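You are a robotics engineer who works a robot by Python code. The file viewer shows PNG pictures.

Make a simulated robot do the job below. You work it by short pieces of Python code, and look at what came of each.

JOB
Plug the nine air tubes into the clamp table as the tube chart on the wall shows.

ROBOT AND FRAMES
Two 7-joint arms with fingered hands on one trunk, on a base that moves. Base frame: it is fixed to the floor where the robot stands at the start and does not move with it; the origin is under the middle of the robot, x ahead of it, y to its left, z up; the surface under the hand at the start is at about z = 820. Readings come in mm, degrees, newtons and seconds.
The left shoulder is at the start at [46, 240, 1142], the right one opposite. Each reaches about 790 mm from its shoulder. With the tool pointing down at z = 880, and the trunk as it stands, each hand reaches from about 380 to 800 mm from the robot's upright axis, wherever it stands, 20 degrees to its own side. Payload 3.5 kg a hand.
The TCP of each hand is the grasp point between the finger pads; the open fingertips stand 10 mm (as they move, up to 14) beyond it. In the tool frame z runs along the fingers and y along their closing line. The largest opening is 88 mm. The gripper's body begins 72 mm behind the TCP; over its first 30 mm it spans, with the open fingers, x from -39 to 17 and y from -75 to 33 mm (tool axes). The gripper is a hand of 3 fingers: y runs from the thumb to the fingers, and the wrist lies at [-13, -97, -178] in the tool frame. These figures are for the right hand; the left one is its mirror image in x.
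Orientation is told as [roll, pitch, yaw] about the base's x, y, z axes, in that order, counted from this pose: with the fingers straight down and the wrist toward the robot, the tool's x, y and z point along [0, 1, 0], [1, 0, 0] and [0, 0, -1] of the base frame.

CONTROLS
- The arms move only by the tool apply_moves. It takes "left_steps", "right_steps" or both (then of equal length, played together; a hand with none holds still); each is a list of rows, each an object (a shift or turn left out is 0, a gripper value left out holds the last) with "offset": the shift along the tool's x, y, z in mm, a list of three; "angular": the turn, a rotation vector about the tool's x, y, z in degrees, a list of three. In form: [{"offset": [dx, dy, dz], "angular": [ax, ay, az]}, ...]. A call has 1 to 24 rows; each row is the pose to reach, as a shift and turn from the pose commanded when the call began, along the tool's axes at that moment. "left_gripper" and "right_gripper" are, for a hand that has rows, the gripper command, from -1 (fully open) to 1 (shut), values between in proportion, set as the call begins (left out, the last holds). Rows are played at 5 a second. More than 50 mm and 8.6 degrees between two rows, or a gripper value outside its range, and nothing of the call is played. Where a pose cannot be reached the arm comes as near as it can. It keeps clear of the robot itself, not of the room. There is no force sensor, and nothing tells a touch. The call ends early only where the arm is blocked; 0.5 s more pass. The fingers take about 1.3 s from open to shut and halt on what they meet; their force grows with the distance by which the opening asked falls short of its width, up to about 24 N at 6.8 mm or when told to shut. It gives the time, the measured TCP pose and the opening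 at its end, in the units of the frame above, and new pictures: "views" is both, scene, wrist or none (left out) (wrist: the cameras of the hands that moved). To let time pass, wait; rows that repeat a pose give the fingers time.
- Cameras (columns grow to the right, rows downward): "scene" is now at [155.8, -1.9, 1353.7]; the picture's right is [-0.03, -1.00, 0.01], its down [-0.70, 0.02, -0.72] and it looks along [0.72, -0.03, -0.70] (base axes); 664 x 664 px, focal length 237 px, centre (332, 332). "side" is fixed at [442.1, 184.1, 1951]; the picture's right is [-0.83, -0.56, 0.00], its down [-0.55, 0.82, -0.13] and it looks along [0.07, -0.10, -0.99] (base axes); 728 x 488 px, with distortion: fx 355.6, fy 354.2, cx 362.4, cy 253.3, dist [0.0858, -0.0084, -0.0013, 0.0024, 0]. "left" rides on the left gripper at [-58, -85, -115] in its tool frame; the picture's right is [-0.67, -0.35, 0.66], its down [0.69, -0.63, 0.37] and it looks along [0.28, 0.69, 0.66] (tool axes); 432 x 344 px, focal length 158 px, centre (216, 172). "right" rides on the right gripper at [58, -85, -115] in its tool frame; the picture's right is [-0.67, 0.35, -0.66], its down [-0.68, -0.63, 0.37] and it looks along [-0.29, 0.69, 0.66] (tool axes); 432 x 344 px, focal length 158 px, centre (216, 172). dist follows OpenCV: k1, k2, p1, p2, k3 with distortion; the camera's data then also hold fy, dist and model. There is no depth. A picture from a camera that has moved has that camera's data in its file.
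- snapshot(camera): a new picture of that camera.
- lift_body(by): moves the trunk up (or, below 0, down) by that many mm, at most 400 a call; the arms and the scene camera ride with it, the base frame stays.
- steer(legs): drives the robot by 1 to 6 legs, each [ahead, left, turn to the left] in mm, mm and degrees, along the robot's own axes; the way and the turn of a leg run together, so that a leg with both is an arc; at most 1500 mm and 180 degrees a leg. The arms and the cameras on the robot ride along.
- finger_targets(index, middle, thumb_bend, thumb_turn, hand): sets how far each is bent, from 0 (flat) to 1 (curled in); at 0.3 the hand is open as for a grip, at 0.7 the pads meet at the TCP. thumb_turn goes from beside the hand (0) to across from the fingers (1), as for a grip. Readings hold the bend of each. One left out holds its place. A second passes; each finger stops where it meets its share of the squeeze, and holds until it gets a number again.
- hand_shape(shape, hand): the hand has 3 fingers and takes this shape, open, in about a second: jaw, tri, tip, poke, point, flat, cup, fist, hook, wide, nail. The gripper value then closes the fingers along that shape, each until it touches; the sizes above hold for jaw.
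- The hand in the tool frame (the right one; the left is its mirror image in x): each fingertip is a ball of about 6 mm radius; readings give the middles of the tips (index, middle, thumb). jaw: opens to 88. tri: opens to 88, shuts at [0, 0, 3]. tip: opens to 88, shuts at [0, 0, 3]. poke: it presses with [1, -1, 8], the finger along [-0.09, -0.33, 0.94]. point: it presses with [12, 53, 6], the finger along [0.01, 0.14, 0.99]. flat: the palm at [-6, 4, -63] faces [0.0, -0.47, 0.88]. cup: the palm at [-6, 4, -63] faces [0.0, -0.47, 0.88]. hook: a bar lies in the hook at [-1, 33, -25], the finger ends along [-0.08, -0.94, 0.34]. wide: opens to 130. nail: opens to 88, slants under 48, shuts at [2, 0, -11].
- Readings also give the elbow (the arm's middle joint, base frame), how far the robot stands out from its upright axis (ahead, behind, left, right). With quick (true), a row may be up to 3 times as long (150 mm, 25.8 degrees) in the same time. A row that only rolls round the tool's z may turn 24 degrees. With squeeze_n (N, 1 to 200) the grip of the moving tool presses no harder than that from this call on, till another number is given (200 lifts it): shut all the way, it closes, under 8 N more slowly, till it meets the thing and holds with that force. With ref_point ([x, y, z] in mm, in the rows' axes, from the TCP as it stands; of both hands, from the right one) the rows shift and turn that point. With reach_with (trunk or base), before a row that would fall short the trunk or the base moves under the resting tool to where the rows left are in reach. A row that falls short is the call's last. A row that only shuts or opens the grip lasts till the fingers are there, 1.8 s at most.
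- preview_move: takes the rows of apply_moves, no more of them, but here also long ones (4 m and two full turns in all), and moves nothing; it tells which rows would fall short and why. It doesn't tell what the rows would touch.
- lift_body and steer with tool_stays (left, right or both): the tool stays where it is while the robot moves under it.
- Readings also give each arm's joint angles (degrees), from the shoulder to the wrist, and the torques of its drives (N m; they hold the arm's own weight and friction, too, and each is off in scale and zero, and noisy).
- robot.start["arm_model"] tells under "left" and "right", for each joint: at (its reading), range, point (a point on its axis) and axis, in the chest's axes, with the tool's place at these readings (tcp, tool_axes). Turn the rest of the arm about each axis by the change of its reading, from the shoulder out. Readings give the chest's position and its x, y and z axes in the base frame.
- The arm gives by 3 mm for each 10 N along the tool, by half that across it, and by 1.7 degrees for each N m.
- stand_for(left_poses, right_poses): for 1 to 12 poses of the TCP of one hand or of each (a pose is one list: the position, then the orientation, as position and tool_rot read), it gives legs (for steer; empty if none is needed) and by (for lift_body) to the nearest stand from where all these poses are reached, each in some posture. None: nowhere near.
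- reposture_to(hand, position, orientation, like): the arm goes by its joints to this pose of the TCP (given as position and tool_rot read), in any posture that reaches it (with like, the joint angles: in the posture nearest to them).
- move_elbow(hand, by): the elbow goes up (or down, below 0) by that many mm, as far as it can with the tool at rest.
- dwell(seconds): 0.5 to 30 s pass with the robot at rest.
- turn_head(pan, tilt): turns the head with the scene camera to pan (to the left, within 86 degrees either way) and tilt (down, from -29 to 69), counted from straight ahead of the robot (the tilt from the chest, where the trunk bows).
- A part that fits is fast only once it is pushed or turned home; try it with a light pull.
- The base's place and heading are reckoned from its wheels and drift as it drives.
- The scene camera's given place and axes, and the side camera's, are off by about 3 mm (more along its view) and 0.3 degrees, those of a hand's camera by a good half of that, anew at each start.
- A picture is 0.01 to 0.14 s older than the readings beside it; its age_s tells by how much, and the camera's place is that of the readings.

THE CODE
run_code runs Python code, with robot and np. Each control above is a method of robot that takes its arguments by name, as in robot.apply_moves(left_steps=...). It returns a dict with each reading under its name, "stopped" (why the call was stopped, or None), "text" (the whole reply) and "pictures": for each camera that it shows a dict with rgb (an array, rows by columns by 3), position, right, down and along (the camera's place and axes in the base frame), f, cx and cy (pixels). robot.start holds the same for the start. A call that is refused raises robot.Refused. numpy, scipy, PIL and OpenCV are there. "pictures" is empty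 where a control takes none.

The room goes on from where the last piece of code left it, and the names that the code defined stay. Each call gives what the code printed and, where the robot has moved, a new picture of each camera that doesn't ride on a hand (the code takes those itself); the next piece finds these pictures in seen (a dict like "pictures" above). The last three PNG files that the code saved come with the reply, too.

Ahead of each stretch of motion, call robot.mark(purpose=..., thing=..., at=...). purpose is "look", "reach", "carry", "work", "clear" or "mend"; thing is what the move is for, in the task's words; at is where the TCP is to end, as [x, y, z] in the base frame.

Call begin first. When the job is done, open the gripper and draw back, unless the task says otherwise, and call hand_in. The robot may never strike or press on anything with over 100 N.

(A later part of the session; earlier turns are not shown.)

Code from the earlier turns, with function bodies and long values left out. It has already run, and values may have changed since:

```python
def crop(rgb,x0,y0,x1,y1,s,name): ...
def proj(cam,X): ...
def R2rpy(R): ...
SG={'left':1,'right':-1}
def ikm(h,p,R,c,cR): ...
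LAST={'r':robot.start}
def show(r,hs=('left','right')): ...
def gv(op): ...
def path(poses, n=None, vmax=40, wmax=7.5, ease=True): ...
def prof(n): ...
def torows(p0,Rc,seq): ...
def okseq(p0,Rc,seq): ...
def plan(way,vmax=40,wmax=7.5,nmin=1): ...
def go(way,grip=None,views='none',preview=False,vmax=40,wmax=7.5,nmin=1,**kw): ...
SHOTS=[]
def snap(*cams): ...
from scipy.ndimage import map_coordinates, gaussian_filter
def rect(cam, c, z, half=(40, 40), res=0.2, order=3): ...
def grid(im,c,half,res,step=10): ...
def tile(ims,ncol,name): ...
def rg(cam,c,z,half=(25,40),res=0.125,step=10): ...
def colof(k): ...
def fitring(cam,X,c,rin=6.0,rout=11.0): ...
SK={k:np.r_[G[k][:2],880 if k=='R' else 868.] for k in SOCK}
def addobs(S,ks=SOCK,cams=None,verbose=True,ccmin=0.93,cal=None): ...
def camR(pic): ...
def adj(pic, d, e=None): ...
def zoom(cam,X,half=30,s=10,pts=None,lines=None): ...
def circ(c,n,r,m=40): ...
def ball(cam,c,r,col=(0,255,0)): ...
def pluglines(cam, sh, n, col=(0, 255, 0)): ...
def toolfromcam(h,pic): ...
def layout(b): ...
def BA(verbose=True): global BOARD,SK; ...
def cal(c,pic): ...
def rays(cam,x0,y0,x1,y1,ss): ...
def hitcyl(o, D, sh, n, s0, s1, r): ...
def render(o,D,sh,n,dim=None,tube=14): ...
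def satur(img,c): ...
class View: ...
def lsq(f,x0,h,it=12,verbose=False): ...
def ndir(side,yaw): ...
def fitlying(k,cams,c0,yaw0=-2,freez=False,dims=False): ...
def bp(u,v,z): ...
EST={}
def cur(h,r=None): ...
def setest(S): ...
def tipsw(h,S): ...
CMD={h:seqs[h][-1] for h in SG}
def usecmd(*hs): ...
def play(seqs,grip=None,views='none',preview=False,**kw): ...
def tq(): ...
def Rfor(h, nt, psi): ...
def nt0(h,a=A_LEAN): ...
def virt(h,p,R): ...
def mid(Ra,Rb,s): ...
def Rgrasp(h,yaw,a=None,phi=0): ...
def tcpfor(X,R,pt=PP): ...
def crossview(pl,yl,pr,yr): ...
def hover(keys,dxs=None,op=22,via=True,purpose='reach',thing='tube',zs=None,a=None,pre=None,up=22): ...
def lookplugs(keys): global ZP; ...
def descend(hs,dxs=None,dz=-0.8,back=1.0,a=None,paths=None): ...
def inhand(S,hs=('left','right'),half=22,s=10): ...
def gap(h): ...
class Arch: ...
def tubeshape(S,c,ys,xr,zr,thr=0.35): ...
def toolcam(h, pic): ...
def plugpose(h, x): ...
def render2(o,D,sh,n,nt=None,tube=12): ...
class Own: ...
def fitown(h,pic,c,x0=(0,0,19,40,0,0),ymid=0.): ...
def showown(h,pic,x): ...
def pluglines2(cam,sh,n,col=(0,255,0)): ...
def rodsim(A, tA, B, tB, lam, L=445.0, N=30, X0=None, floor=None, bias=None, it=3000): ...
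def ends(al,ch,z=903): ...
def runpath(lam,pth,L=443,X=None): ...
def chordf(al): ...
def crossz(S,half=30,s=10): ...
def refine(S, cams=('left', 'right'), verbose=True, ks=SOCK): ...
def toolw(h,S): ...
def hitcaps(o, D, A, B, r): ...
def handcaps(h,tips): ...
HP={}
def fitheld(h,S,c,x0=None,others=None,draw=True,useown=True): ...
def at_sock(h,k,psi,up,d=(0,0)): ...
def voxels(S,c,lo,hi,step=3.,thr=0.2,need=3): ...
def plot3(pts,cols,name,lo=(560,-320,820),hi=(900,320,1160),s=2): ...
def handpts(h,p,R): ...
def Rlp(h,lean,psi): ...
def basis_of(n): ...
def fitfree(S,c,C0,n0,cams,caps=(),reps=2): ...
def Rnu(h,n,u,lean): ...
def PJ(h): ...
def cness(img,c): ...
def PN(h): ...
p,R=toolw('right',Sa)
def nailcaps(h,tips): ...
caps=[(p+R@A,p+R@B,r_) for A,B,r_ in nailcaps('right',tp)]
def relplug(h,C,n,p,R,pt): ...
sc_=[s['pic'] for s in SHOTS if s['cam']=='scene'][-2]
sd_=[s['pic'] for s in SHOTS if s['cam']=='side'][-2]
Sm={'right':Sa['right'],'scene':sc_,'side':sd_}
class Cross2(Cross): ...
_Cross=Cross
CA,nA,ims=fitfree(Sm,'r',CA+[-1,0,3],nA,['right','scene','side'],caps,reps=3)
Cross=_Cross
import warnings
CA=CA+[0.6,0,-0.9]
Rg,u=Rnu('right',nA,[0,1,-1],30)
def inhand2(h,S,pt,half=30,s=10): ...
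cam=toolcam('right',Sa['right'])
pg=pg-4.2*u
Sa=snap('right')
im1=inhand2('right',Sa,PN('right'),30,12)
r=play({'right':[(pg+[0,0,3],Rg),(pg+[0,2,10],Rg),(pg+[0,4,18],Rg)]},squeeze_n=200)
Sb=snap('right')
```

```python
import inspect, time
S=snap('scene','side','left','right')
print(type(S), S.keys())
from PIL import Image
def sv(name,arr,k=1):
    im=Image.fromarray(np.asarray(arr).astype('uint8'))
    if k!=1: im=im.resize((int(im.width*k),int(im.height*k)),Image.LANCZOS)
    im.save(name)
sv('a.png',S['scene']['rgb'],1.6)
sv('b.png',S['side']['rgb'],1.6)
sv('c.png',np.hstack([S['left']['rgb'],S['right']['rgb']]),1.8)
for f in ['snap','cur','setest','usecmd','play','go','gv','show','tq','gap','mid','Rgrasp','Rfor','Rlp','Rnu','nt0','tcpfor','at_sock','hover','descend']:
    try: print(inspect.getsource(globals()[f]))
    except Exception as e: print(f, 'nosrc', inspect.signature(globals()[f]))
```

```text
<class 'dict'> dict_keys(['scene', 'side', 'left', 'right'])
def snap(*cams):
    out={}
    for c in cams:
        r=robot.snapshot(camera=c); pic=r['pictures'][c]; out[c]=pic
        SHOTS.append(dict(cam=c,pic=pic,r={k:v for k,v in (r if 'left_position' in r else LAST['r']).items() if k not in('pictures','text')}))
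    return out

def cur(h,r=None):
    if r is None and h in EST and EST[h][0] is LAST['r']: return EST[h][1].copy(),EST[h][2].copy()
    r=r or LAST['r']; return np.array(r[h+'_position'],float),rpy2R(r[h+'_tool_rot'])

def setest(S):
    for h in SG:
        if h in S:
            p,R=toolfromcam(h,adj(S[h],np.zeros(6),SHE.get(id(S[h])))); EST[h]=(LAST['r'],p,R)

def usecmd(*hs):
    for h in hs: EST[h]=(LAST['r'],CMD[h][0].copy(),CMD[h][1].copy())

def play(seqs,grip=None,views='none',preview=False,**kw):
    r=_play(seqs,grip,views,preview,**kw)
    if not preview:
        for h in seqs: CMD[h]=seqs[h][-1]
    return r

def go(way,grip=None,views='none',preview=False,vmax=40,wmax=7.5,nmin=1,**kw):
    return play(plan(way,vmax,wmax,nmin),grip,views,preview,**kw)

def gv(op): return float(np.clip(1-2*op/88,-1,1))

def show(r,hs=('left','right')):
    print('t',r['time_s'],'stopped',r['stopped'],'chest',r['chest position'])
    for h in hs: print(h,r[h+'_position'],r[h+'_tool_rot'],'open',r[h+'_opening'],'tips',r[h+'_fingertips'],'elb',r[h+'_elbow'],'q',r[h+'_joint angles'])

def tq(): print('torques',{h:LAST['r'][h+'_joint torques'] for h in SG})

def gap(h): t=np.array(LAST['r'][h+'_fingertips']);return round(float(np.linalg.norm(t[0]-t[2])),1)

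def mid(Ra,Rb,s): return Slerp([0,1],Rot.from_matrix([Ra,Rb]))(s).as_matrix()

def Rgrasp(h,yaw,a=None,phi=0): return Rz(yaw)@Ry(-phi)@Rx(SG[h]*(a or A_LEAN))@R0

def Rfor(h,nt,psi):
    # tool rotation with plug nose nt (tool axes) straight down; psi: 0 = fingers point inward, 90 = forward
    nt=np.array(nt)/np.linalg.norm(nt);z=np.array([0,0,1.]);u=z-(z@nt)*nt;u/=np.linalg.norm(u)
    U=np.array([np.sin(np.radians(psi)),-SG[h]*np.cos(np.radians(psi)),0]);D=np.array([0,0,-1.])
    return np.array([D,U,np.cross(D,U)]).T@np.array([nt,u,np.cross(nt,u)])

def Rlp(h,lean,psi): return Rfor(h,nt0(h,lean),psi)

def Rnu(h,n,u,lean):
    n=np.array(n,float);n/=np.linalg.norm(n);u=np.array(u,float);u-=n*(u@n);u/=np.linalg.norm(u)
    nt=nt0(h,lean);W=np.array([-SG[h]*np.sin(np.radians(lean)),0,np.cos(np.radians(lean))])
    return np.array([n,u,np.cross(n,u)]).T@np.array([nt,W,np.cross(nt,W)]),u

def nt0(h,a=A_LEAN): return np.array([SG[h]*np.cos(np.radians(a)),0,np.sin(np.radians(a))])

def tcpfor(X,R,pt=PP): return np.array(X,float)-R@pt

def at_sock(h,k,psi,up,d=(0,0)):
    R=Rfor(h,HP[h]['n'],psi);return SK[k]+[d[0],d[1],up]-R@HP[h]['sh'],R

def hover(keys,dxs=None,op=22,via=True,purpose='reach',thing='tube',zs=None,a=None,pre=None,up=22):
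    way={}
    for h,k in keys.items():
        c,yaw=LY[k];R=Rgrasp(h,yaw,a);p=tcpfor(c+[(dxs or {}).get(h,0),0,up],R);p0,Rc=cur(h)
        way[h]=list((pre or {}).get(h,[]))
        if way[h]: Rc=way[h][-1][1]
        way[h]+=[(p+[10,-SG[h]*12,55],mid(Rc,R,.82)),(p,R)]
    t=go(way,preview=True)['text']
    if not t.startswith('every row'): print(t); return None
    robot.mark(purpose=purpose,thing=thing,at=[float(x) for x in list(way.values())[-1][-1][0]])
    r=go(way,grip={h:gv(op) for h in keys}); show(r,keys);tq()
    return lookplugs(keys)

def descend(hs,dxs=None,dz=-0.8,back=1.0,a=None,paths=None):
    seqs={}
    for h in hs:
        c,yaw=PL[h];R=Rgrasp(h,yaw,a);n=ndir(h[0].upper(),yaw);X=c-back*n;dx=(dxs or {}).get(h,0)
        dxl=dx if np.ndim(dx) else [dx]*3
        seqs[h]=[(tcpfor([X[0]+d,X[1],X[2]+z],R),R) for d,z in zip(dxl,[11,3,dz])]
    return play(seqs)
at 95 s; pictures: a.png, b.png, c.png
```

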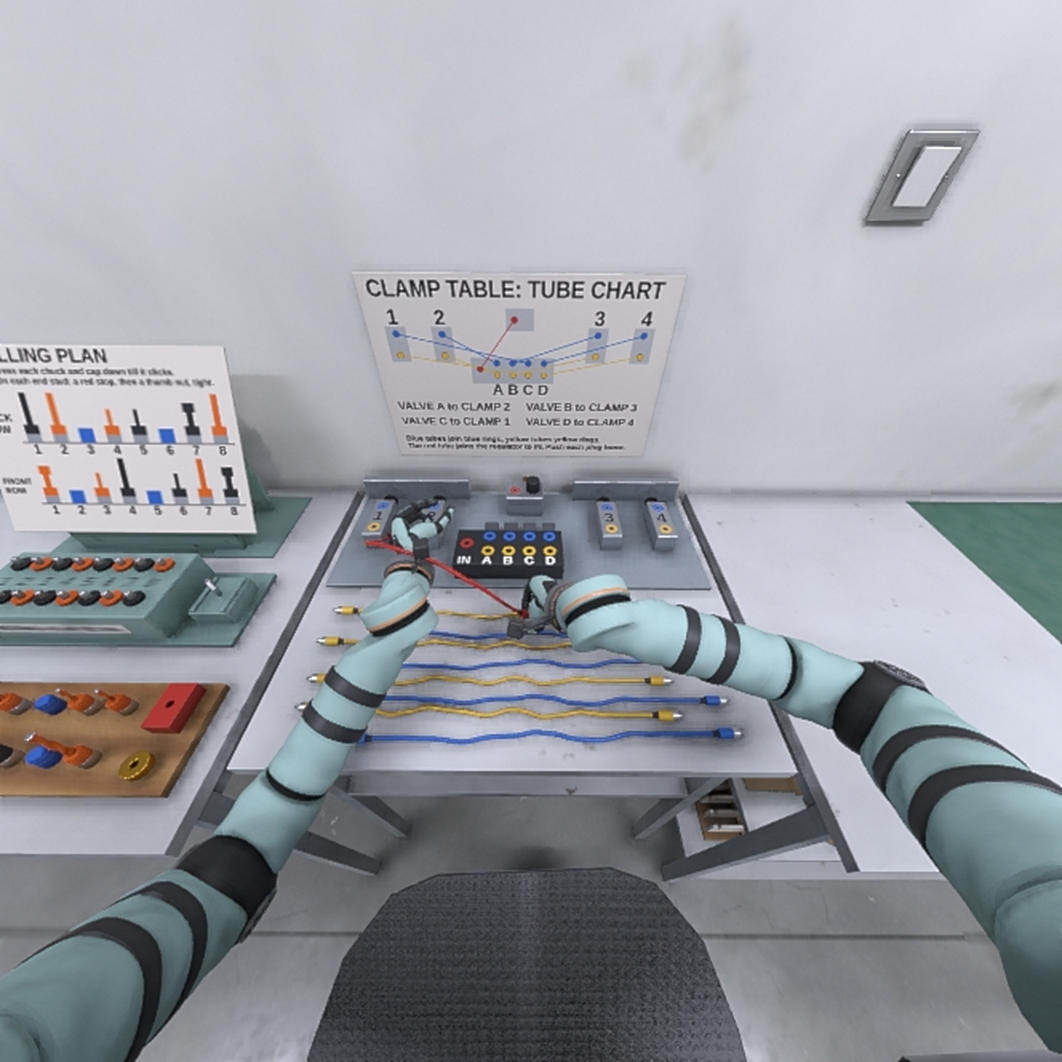

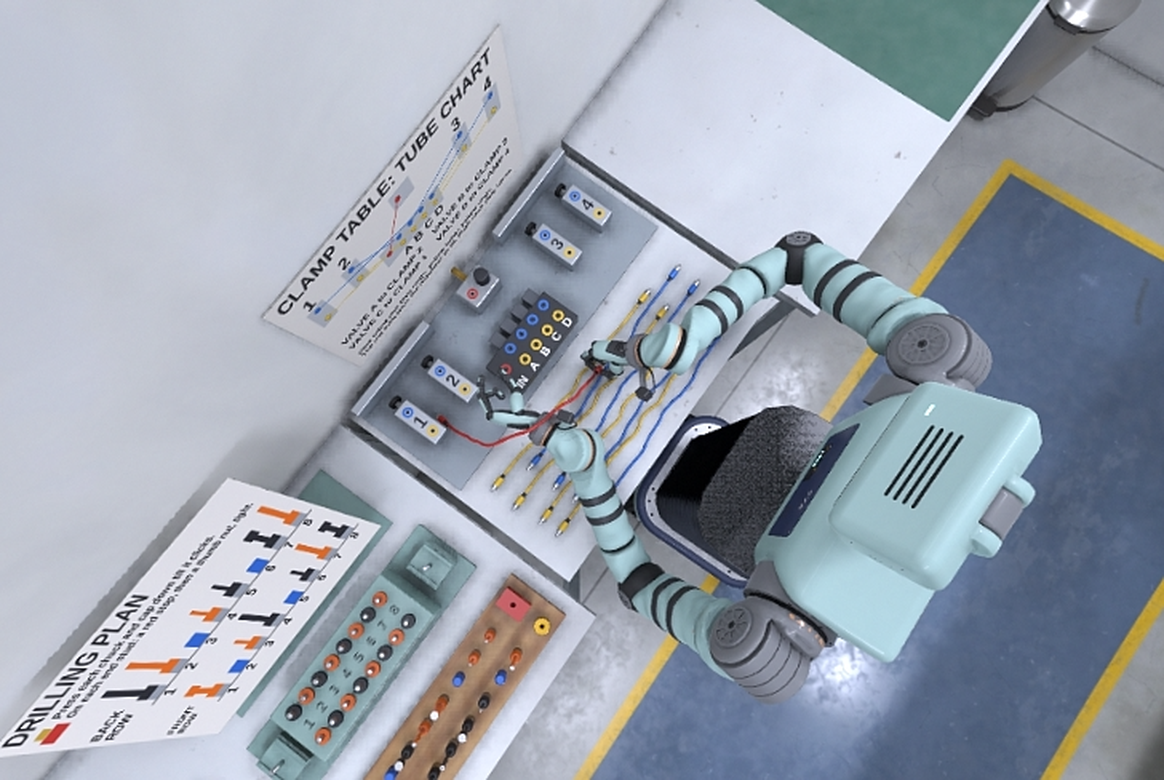

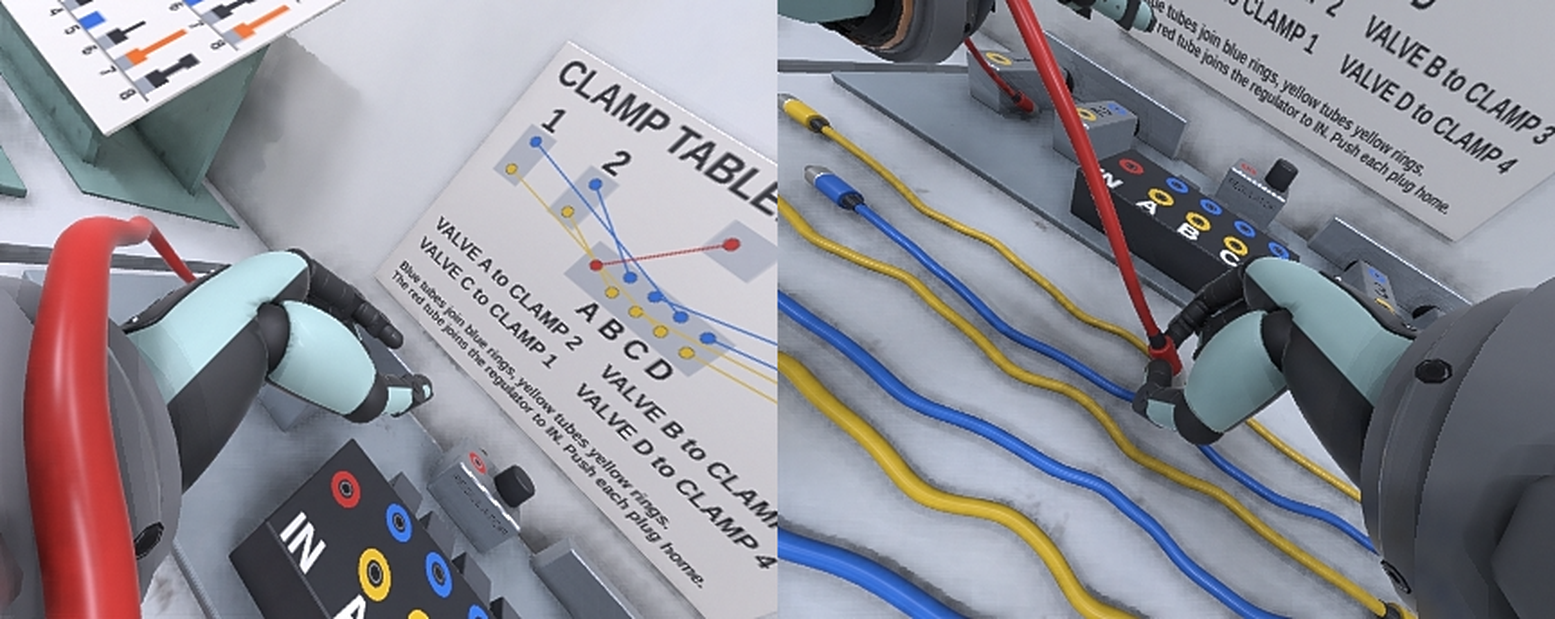

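```python
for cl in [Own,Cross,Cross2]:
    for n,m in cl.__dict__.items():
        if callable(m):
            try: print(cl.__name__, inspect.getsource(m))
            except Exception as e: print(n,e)
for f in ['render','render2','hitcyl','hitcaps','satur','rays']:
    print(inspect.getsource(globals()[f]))
cam=toolcam('right',S['right'])
tile([zoom(cam,PN('right'),40,9),inhand2('right',S,PN('right'),40,9)],2,'a.png')
```

```text
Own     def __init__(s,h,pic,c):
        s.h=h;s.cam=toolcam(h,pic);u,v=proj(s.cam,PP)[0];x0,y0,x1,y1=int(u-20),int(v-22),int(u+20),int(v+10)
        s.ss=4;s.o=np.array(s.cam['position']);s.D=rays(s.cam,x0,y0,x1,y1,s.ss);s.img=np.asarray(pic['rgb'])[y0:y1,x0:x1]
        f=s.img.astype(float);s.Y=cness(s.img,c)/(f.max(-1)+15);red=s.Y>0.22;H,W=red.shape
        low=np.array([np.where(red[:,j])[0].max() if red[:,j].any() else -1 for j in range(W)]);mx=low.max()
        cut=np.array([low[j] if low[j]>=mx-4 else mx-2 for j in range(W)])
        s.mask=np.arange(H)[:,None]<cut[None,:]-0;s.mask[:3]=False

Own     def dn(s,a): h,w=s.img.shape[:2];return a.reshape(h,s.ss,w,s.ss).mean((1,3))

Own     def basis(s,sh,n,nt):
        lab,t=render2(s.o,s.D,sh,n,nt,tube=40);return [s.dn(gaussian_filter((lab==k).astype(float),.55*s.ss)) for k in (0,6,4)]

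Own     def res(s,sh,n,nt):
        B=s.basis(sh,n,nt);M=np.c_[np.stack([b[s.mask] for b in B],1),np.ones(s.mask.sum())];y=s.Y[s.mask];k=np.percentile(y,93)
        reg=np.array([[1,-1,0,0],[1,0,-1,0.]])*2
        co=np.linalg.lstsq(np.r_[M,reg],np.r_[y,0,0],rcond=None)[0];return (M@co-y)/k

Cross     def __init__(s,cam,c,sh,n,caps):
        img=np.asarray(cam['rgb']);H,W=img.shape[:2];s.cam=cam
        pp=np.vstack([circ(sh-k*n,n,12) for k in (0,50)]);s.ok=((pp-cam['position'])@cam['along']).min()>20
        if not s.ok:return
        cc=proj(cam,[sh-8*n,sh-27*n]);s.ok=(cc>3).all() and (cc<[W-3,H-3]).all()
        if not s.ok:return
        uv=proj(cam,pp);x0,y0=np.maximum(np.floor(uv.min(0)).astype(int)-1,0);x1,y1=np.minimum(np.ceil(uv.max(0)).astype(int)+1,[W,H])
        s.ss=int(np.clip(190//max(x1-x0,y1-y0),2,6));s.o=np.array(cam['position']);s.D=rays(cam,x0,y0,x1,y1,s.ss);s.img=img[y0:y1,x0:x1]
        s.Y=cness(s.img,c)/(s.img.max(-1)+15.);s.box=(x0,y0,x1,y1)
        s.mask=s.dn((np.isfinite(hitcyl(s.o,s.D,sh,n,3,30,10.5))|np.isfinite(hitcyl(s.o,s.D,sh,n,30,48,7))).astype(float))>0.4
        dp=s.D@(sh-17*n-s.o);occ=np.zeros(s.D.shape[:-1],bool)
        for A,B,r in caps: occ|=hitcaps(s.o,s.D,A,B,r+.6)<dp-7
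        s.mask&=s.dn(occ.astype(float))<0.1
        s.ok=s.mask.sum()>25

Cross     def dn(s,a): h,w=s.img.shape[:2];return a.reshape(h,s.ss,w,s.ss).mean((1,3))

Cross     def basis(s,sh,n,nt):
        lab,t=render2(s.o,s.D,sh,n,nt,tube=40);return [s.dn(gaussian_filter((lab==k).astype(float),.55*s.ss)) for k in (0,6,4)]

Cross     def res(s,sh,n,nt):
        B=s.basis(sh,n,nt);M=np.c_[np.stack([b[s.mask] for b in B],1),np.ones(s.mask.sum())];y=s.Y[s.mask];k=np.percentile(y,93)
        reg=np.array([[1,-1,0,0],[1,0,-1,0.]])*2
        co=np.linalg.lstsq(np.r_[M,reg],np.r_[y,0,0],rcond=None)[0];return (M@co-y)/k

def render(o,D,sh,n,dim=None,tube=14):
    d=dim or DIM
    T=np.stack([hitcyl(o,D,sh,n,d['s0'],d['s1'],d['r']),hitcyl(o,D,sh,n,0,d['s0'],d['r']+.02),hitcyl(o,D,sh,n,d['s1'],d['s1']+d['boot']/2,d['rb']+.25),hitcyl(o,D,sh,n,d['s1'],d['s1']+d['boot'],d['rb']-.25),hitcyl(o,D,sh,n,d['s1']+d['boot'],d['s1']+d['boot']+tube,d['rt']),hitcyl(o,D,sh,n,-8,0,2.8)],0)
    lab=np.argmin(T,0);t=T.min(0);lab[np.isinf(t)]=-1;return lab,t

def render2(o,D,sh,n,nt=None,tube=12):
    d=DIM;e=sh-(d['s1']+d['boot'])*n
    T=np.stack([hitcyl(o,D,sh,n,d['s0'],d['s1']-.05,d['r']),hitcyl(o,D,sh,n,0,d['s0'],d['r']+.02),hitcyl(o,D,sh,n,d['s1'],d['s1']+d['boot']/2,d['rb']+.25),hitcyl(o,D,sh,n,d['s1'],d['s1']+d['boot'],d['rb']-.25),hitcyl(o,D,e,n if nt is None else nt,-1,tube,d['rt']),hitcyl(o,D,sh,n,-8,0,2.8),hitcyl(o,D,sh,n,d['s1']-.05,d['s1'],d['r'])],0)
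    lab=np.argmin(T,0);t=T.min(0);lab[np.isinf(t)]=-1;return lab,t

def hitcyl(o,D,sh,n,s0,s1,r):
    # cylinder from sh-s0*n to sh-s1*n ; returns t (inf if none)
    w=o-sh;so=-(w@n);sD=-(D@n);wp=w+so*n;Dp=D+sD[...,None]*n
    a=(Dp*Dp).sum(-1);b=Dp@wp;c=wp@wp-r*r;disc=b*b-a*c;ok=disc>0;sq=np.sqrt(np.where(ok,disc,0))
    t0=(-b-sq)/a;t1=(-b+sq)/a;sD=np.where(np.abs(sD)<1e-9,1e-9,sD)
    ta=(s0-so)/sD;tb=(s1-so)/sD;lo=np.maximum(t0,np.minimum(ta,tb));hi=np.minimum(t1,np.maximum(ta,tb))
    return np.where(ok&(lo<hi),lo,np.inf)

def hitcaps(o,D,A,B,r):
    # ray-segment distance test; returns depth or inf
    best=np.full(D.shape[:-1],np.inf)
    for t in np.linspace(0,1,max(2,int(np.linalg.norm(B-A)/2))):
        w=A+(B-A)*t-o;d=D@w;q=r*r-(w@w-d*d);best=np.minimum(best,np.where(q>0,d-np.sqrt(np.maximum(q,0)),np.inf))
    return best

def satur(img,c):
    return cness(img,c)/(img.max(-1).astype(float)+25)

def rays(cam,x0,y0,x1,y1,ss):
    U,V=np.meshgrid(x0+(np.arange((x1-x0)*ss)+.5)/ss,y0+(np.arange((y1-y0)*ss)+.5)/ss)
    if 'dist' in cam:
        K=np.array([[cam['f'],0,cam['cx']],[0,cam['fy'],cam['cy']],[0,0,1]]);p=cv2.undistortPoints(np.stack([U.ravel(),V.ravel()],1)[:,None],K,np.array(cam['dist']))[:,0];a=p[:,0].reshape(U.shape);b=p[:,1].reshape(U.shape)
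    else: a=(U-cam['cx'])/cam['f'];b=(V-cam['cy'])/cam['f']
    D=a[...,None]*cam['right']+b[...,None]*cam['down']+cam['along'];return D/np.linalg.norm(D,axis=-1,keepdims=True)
at 95 s; pictures: a.png
```

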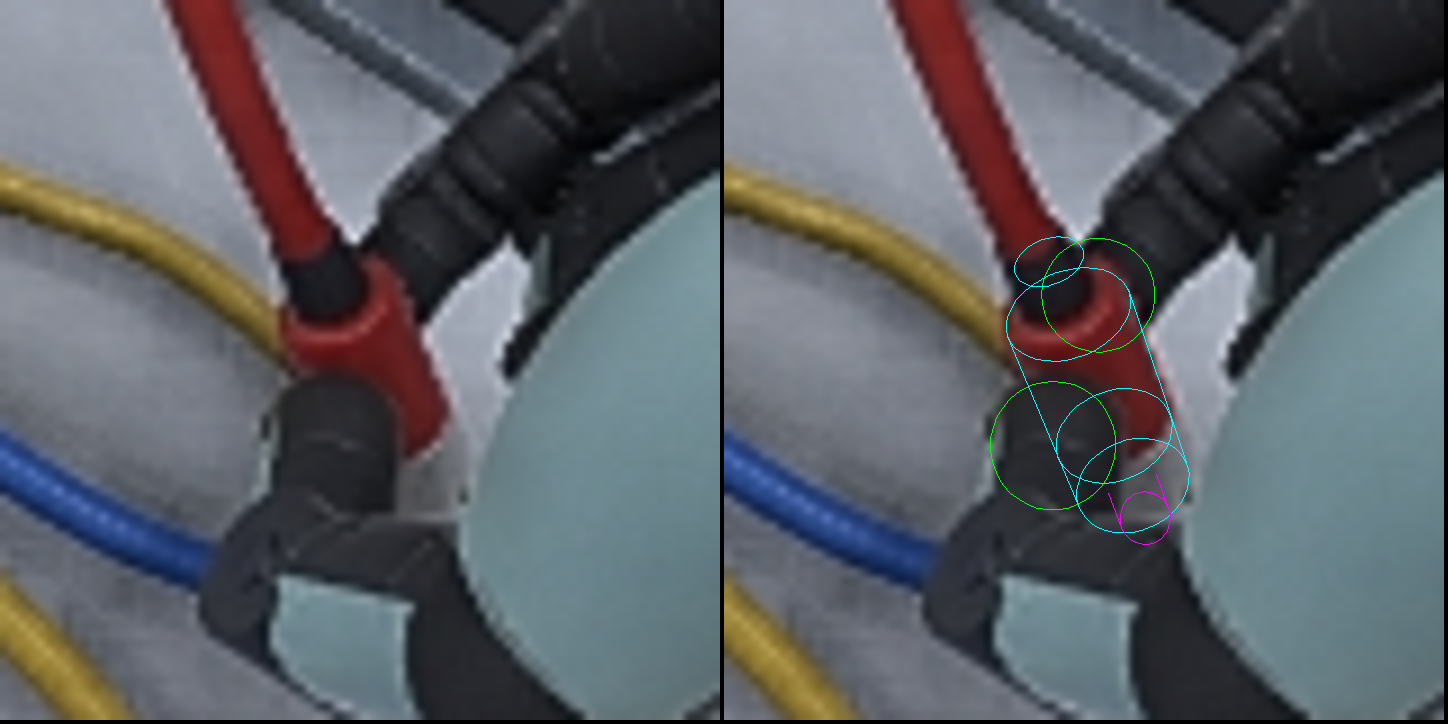

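```python
def pinch(h):
    t=np.array(LAST['r'][h+'_fingertips']);return (t[0]+t[2])/2
def ppose(h,x,P0):
    w,y,s,a,b=x[:5];a=np.radians(a);b=np.radians(b)
    n=np.array([SG[h]*np.cos(a)*np.cos(b),np.sin(b),np.sin(a)*np.cos(b)]);W=np.array([-SG[h]*np.sin(a),0,np.cos(a)])
    return P0+w*W+[0,y,0]+s*n,n,W
def ncaps(h,tips):
    ti,tt=np.array(tips[0]),np.array(tips[2]);s=-SG[h]
    return [(tt,tt+[0,-14,-4],6.),(tt+[0,-16,-5],tt+[0,-22,-8],9.),(tt+[0,-22,-8],tt+[0,-20,-38],11.),(ti,ti+[s,15,-4],5.5),(ti+[s,15,-4],ti+[s*4,22,-25],7.)]
class Own2(Cross):
    def __init__(s,cam,c,sh,n,caps):
        Cross.__init__(s,cam,c,sh,n,[])
        occ=np.zeros(s.D.shape[:-1],bool)
        for A,B,r in caps: occ|=np.isfinite(hitcaps(s.o,s.D,A,B,r+.8))
        s.mask&=s.dn(occ.astype(float))<0.1
def fitn(h,S,c,x0=(0,0,19,30,0),others=(),capf=None,ysd=.6,yawsd=4.,wown=1.):
    p,R=toolw(h,S);tips=LAST['r'][h+'_fingertips'];P0=pinch(h);x=np.r_[x0[:5],0,0].astype(float);tc=(capf or ncaps)(h,tips)
    caps=[(p+R@A,p+R@B,r) for A,B,r in tc];cam=toolcam(h,S[h])
    for rep in range(2):
        sh,n,W=ppose(h,x,P0);V0=Own2(cam,c,sh,n,[q for q in tc if q[0][1]<P0[1]])
        Vs={o:Cross(cal(o,S[o]),c,p+R@sh,R@n,caps) for o in others};Vs={o:v for o,v in Vs.items() if v.ok}
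        def f(x):
            sh,n,W=ppose(h,x,P0);nt=ppose(h,[0,0,0,x[3]+x[5],x[4]+x[6]],P0)[1]
            return np.concatenate([V0.res(sh,n,nt)*wown]+[v.res(p+R@sh,R@n,R@nt) for v in Vs.values()]+[[x[1]/ysd*.2,x[4]/yawsd*.2,x[5]/5*.2,x[6]/5*.2]])
        x,r,sd=lsq(f,x,[.3,.3,.4,1.5,1.5,2.,2.],it=10)
    sh,n,W=ppose(h,x,P0);HP[h]=dict(x=x,sh=sh,n=n)
    with np.printoptions(precision=2): print(h,'w,y,s,lean,yaw',x,'sd',sd[:5],'rms',np.sqrt((r**2).mean()).round(3),list(Vs),'| shoulder',p+R@sh,'tilt',np.degrees((R@n)[:2]),'gap',gap(h))
    ims=[zoom(cam,P0,30,10,lines=pluglines2(cam,sh,n))]
    for o,v in Vs.items():
        hf=30 if o in SG else 15
        ims.append(zoom(v.cam,p+R@(sh-12*n),hf,300//hf,lines=pluglines2(v.cam,p+R@sh,R@n)))
    return ims
ims=fitn('right',S,'r'); print(pinch('right'))
usecmd('right');EST.pop('left',None)
pl,Rl=cur('left');sup=Rl.T@(np.array([570,165,985.])-pl);print('support in tool',sup)
Rl2=Rlp('left',14,55);pl2=np.array([545,215,975.])-Rl2@sup
v=virt('left',pl2,Rl2);print(pl2,proj(v,[SK['IN'],SK['IN']+[0,0,50]]),v['position'])
pr,Rr=at_sock('right','IN',35,35);print(pr,R2rpy(Rr),virt('right',pr,Rr)['position'],pr+Rr@[-13,-97,-178],pl2+Rl2@[13,-97,-178])
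p0,Rc=cur('right')
way={'right':[(p0+(pr-p0)*[.3,.2,.6],mid(Rc,Rr,.45)),(pr+[-25,-25,8],mid(Rc,Rr,.9)),(pr,Rr)],'left':[(pl+(pl2-pl)*.4,mid(Rl,Rl2,.3)),(pl2,Rl2)]}
print(go(way,preview=True,vmax=25,wmax=5)['text'])
tile(ims,1,'a.png')
```

```text
right w,y,s,lean,yaw [ 1.22  3.35 19.99 22.45 -3.43 -5.19 -4.95] sd [0.13 0.15 0.16 0.52 0.64] rms 0.129 [] | shoulder [527.14 -19.96 845.62] tilt [ -1.17 -41.54] gap 20.1
[  2.3  -1.5 -10.6]
support in tool [ -23.   -21.7 -103.9]
[635.4 178.1 927.6] [[263.8 269.6]
 [293.1 246.9]] [ 506.8  164.4 1011.7]
[676.6 101.5 917.5] [ 67.5  -3.4 -33.6] [ 554.6   81.6 1009.7] [499.4  15.7 967.5] [435.8 199.5 958. ]
every row is in reach
left fingertips at the last pose, as now bent (base frame): [[648.0, 191.0, 926.0], [600.0, 200.0, 929.0], [628.0, 163.0, 926.0]]
right fingertips at the last pose, as now bent (base frame): [[678.0, 90.0, 923.0], [647.0, 63.0, 928.0], [660.0, 99.0, 922.0]]
at 95 s; pictures: scene, side, a.png
```

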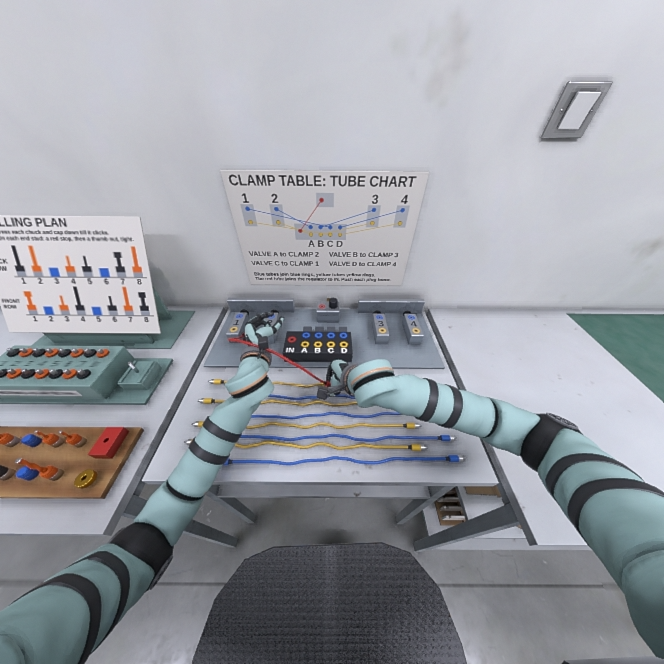

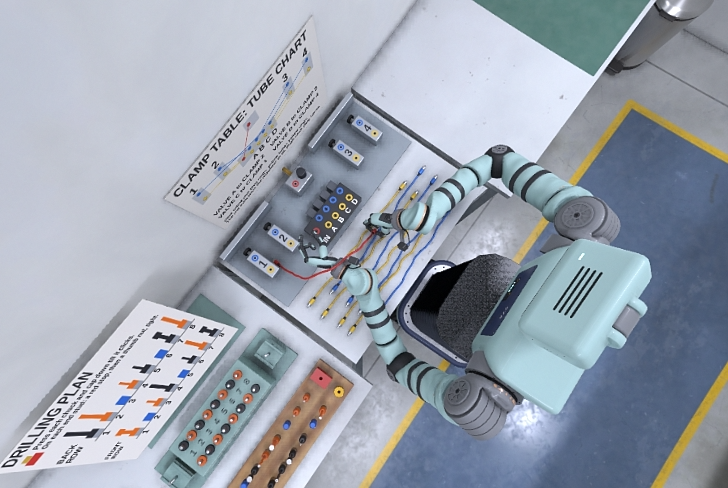

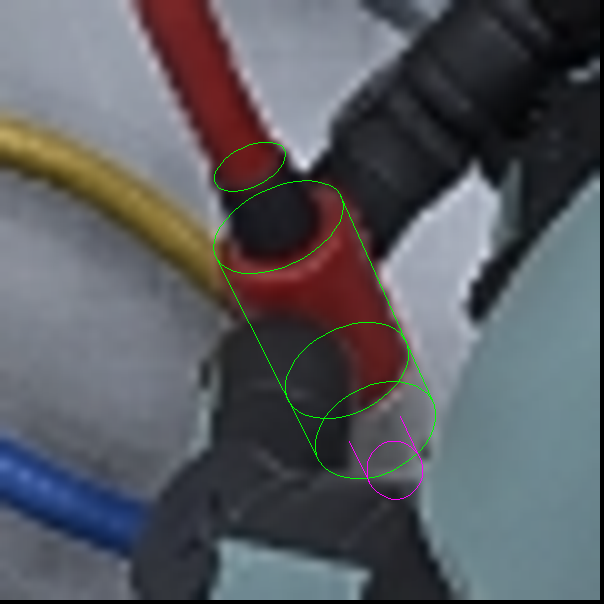

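```python
sh,n,W=ppose('right',[0.5,1,19.5,25,0],pinch('right'));HP['right'].update(sh=sh,n=n)
usecmd('right');EST.pop('left',None)
pr,Rr=at_sock('right','IN',35,32)
way={'right':[(p0+(pr-p0)*[.3,.2,.6],mid(Rc,Rr,.45)),(pr+[-25,-25,8],mid(Rc,Rr,.9)),(pr,Rr)],'left':[(pl+(pl2-pl)*.45,mid(Rl,Rl2,.4)),(pl2,Rl2)]}
robot.mark(purpose='carry',thing='red tube, plug for IN',at=[float(x) for x in pr])
r=go(way,vmax=25,wmax=5);show(r);tq()
S=snap('left','right','scene','side');refine(S)
sv('b.png',np.hstack([S['left']['rgb'],S['right']['rgb']]),1.8)
ims=fitn('right',S,'r',[0.5,1,19.5,25,0],others=['left']);tile(ims,2,'a.png')
```

```text
t 98.4 stopped None chest [62.2, 1.0, 1143.8]
left [635.8, 179.9, 926.2] [-75.9, -0.1, 54.8] open 21.7 tips [[-0.2, 17.1, 3.2], [7.6, -3.9, -39.9], [0.0, -17.0, 3.1]] elb [194.4, 330.6, 865.5] q [19.9, 20.4, -16.9, 112.0, -6.7, -56.5, 138.7]
right [678.3, 101.6, 911.8] [65.1, 0.3, -34.8] open 5.9 tips [[3.0, 8.4, -9.3], [-7.0, -1.5, -48.9], [1.4, -10.8, -11.4]] elb [332.2, -208.5, 936.7] q [52.7, 5.5, -42.2, 78.0, -0.3, -61.2, 145.0]
torques {'left': [6.89, 1.43, 1.8, 5.32, -0.44, 0.14, -0.23], 'right': [12.77, -0.5, 3.81, 4.79, -0.39, 0.13, 0.04]}
left rings ['2b', 'IN', 'Ay'] e [ 0.5  -0.19  0.2  -0.   -0.03 -0.  ] rms 0.02
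right rings ['2b', '3b', 'R'] e [ 0.14  0.48  0.11  0.06 -0.02 -0.01] rms 0.03
right w,y,s,lean,yaw [ -1.98   0.12  19.61   3.95 -11.58 -14.84 -20.55] sd [0.19 0.25 0.15 0.89 1.16] rms 0.279 ['left'] | shoulder [665.06  90.97 901.86] tilt [-21.04  -9.9 ] gap 19.4
at 98 s; pictures: scene, side, b.png, a.png
```

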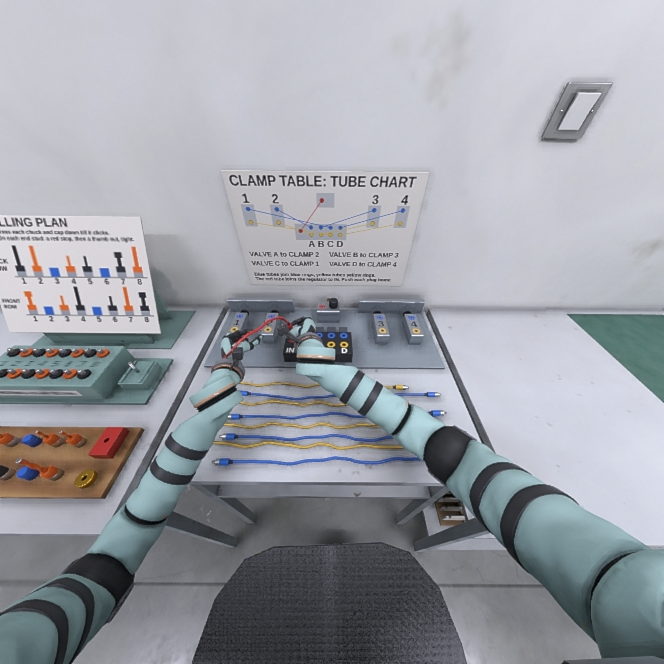

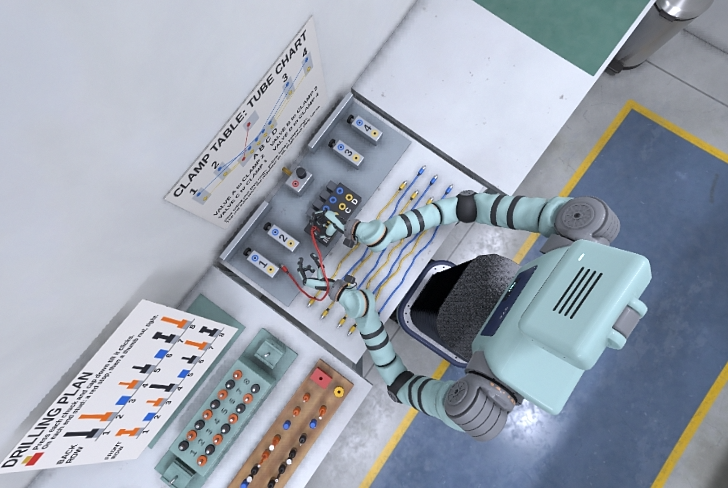

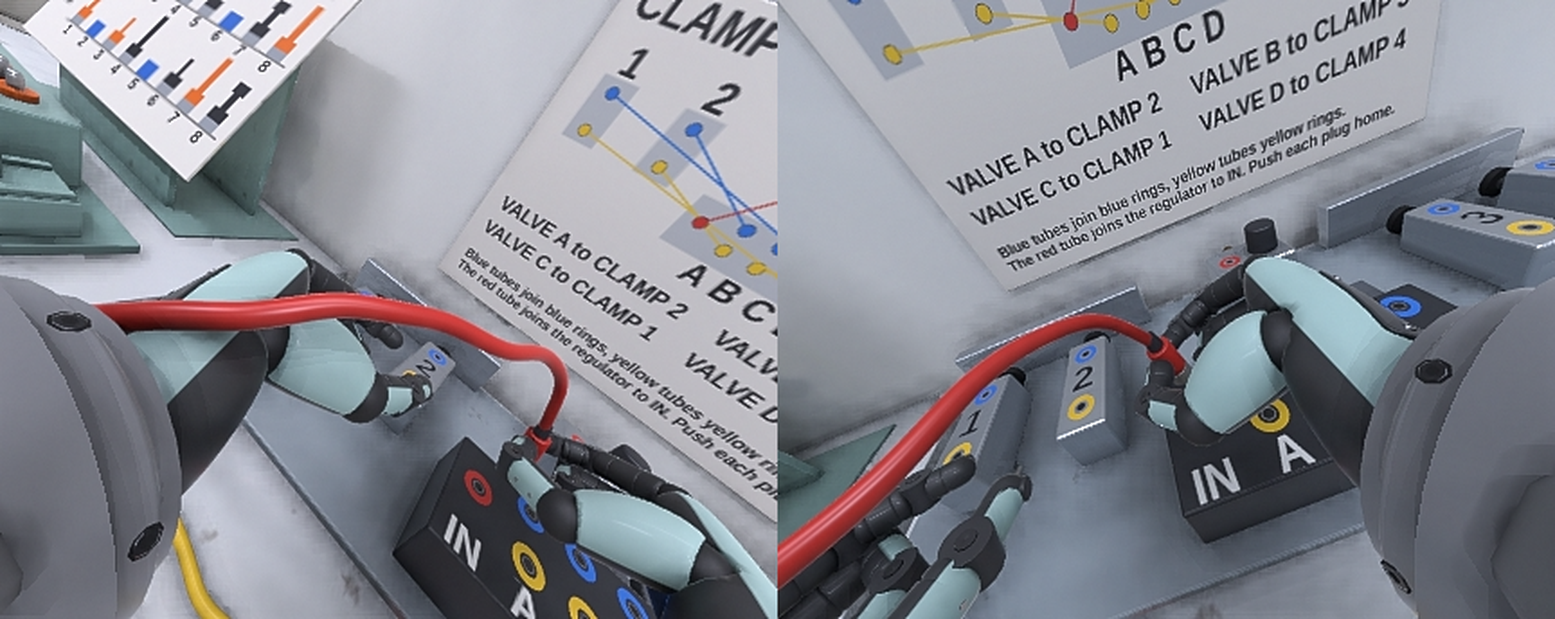

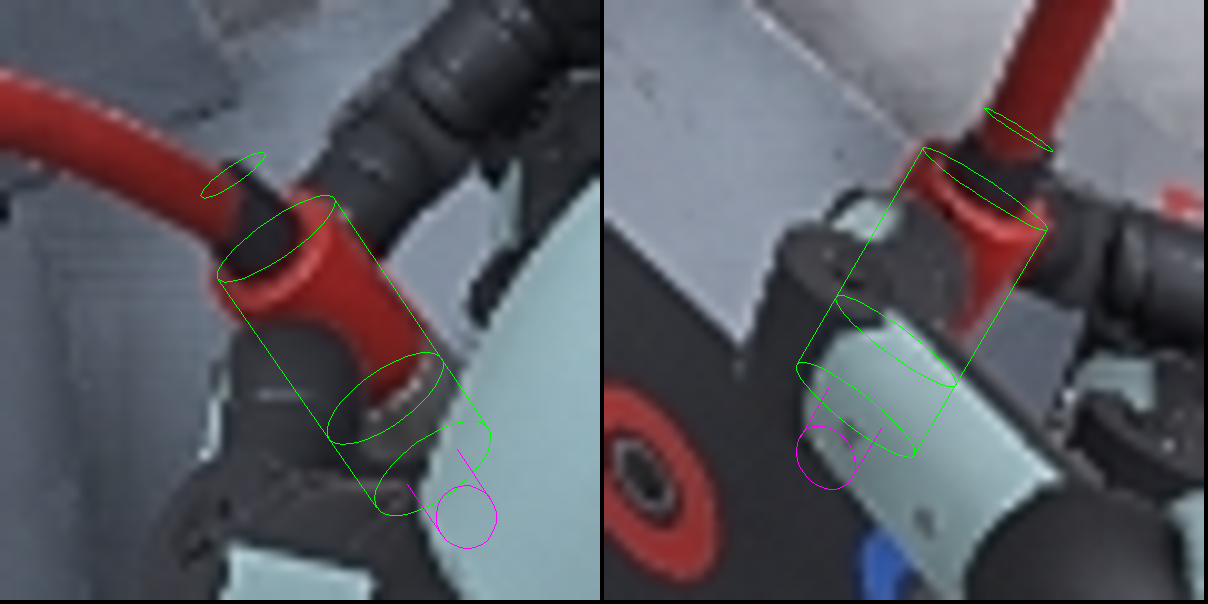

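```python
g,cnt=voxels(S,'r',(500,40,825),(760,320,1080),step=3.,thr=.25,need=3)
print(len(g))
pL,RL=toolw('left',S);pR,RR=toolw('right',S)
plot3([g,g[cnt==4],handpts('left',pL,RL),handpts('right',pR,RR)],['pink','red','green','blue'],'a.png',lo=(440,-100,820),hi=(860,360,1100),s=1.6)
crop(S['side']['rgb'],250,180,400,330,6,'b.png')
crop(S['scene']['rgb'],200,290,360,400,6,'c.png')
```

```text
1431
at 98 s; pictures: a.png, b.png, c.png
```

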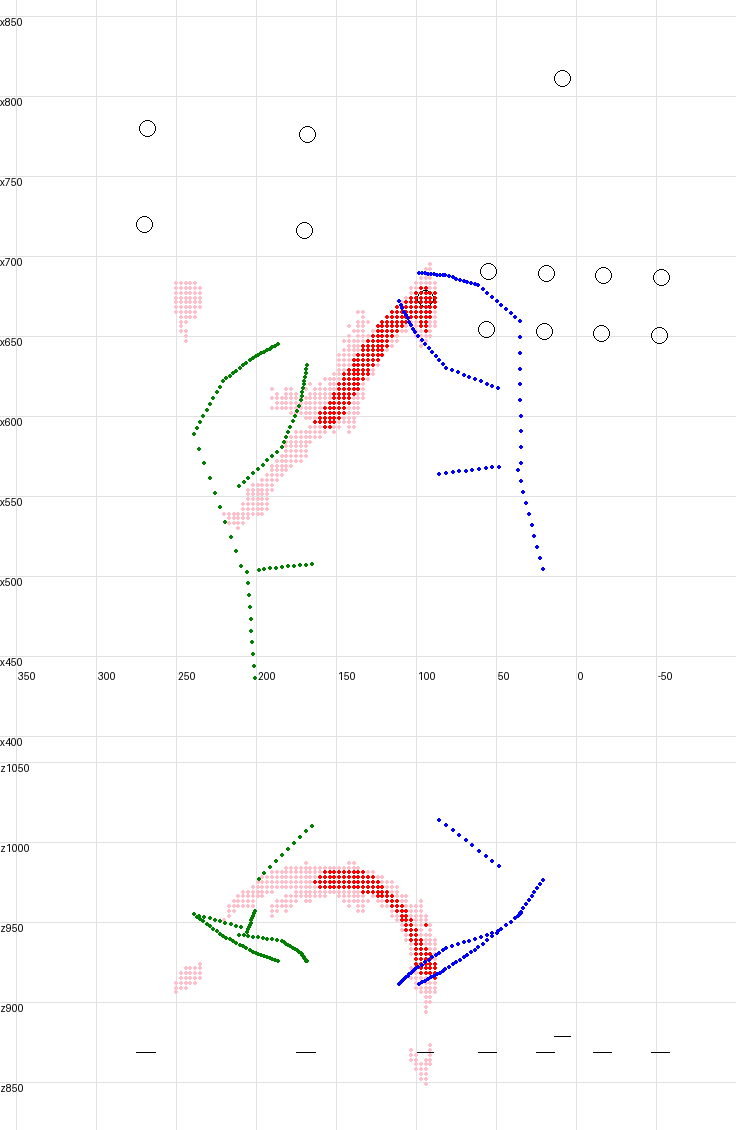

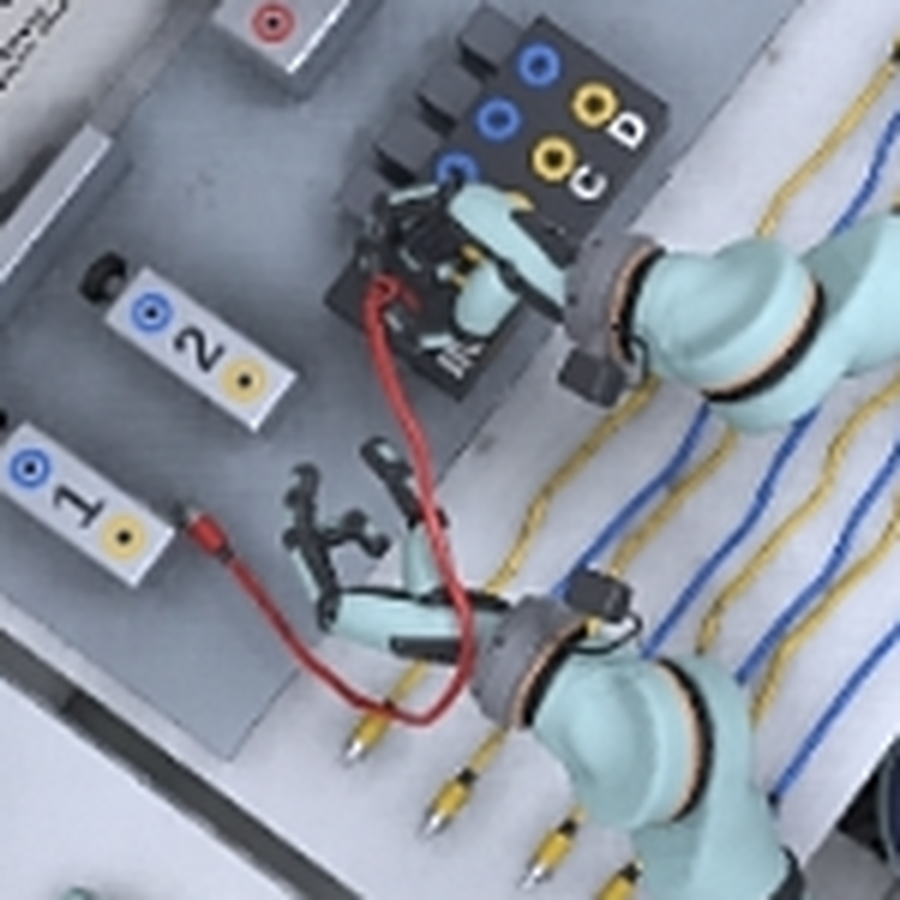

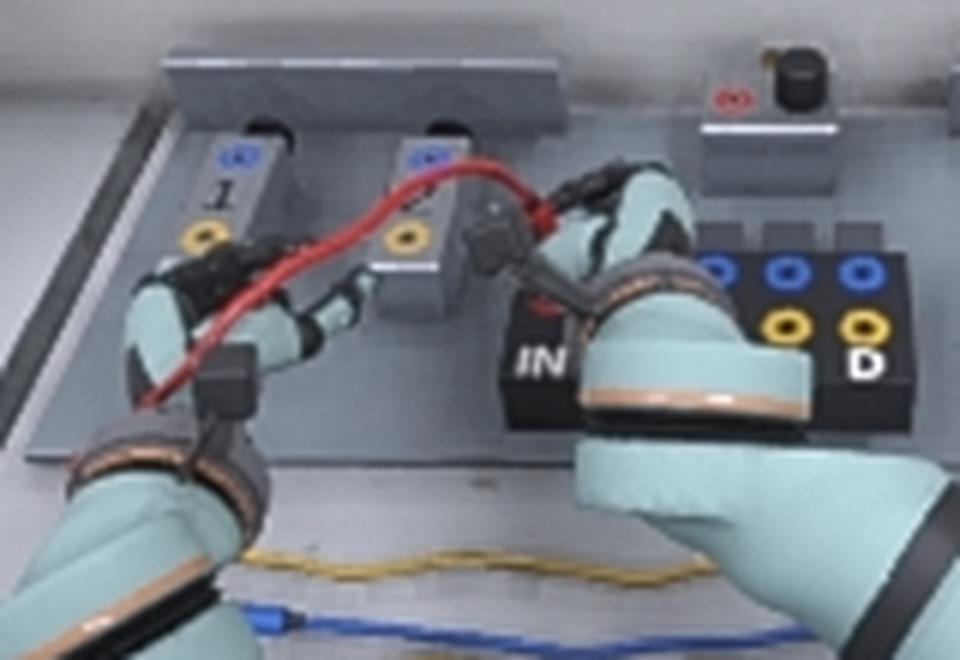

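```python
class V3:
    # colour-only fit of the plug body; pixels near the tube and the hand are left out
    def __init__(s,cam,c,sh,n,caps,own=False):
        img=np.asarray(cam['rgb']);H,W=img.shape[:2];s.cam=cam
        pp=np.vstack([circ(sh-k*n,n,12) for k in (0,38)]);s.ok=((pp-cam['position'])@cam['along']).min()>20
        if not s.ok:return
        cc=proj(cam,[sh-8*n,sh-27*n]);s.ok=(cc>3).all() and (cc<[W-3,H-3]).all()
        if not s.ok:return
        uv=proj(cam,pp);x0,y0=np.maximum(np.floor(uv.min(0)).astype(int)-1,0);x1,y1=np.minimum(np.ceil(uv.max(0)).astype(int)+1,[W,H])
        s.ss=int(np.clip(170//max(x1-x0,y1-y0),2,6));s.o=np.array(cam['position']);s.D=rays(cam,x0,y0,x1,y1,s.ss);s.img=img[y0:y1,x0:x1]
        s.Y=np.clip(cness(s.img,c)/(s.img.max(-1)+15.),0,None);s.box=(x0,y0,x1,y1)
        s.mask=s.dn(np.isfinite(hitcyl(s.o,s.D,sh,n,3,29,9.5)).astype(float))>0.4
        dp=s.D@(sh-17*n-s.o);occ=np.isfinite(hitcyl(s.o,s.D,sh,n,32.5,60,4.8))
        for A,B,r in caps: occ|=hitcaps(s.o,s.D,A,B,r+.6)<dp-(0 if own else 6)
        s.mask&=s.dn(occ.astype(float))<0.1
        s.ok=s.mask.sum()>20
    def dn(s,a): h,w=s.img.shape[:2];return a.reshape(h,s.ss,w,s.ss).mean((1,3))
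    def model(s,sh,n):
        lab,t=render2(s.o,s.D,sh,n,None,tube=10);return [s.dn(gaussian_filter((lab==k).astype(float),.55*s.ss)) for k in (0,6)]
    def res(s,sh,n):
        B=s.model(sh,n);M=np.c_[np.stack([b[s.mask] for b in B],1),np.ones(s.mask.sum())];y=s.Y[s.mask];k=np.percentile(y,93)
        co=np.linalg.lstsq(np.r_[M,[[2,-2,0]]],np.r_[y,0],rcond=None)[0];return (M@co-y)/k
    def pic(s,sh,n,k=14):
        B=s.model(sh,n);a=np.clip(s.Y/np.percentile(s.Y[s.mask],93),0,1);m=B[0]+B[1]
        im=np.stack([a,m,m],-1)*255*np.where(s.mask,1,.45)[...,None]
        return np.kron(im,np.ones((k,k,1))).astype(np.uint8)
def fitn(h,S,c,x0=(0,0,19,30,0),others=(),capf=None,ysd=.8,yawsd=5.,wown=1.,reps=3,dbg=False):
    p,R=toolw(h,S);tips=LAST['r'][h+'_fingertips'];P0=pinch(h);x=np.array(x0[:5],float);tc=(capf or ncaps)(h,tips)
    caps=[(p+R@A,p+R@B,r) for A,B,r in tc];cam=toolcam(h,S[h])
    for rep in range(reps):
        sh,n,W=ppose(h,x,P0);V0=V3(cam,c,sh,n,[q for q in tc if q[0][1]<P0[1]],True)
        Vs={o:V3(cal(o,S[o]),c,p+R@sh,R@n,caps) for o in others};Vs={o:v for o,v in Vs.items() if v.ok}
        def f(x):
            sh,n,W=ppose(h,x,P0)
            return np.concatenate([V0.res(sh,n)*wown]+[v.res(p+R@sh,R@n) for v in Vs.values()]+[[x[1]/ysd*.25,x[4]/yawsd*.25]])
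        x,r,sd=lsq(f,x,[.3,.3,.4,1.5,1.5],it=10)
    sh,n,W=ppose(h,x,P0);HP[h]=dict(x=x,sh=sh,n=n)
    with np.printoptions(precision=2): print(h,'w,y,s,lean,yaw',x,'sd',sd[:5],'rms',np.sqrt((r**2).mean()).round(3),list(Vs),'| shoulder',p+R@sh,'tilt',np.degrees((R@n)[:2]),'gap',gap(h))
    ims=[zoom(cam,P0,25,10,lines=pluglines2(cam,sh,n))]
    for o,v in Vs.items():
        hf=25 if o in SG else 12
        ims.append(zoom(v.cam,p+R@(sh-12*n),hf,250//hf,lines=pluglines2(v.cam,p+R@sh,R@n)))
    if dbg: ims+=[V0.pic(sh,n,11)]+[v.pic(p+R@sh,R@n,11) for v in Vs.values()]
    return ims
ims=fitn('right',S,'r',[-1,0,19.5,12,0],others=['left'],dbg=True);tile(ims,2,'a.png')
```

```text
right w,y,s,lean,yaw [-2.46 -0.6  17.76  6.94 -2.11] sd [0.13 0.15 0.16 0.78 0.85] rms 0.163 ['left'] | shoulder [667.68  90.24 902.97] tilt [-11.96 -13.29] gap 19.4
at 98 s; pictures: a.png
```

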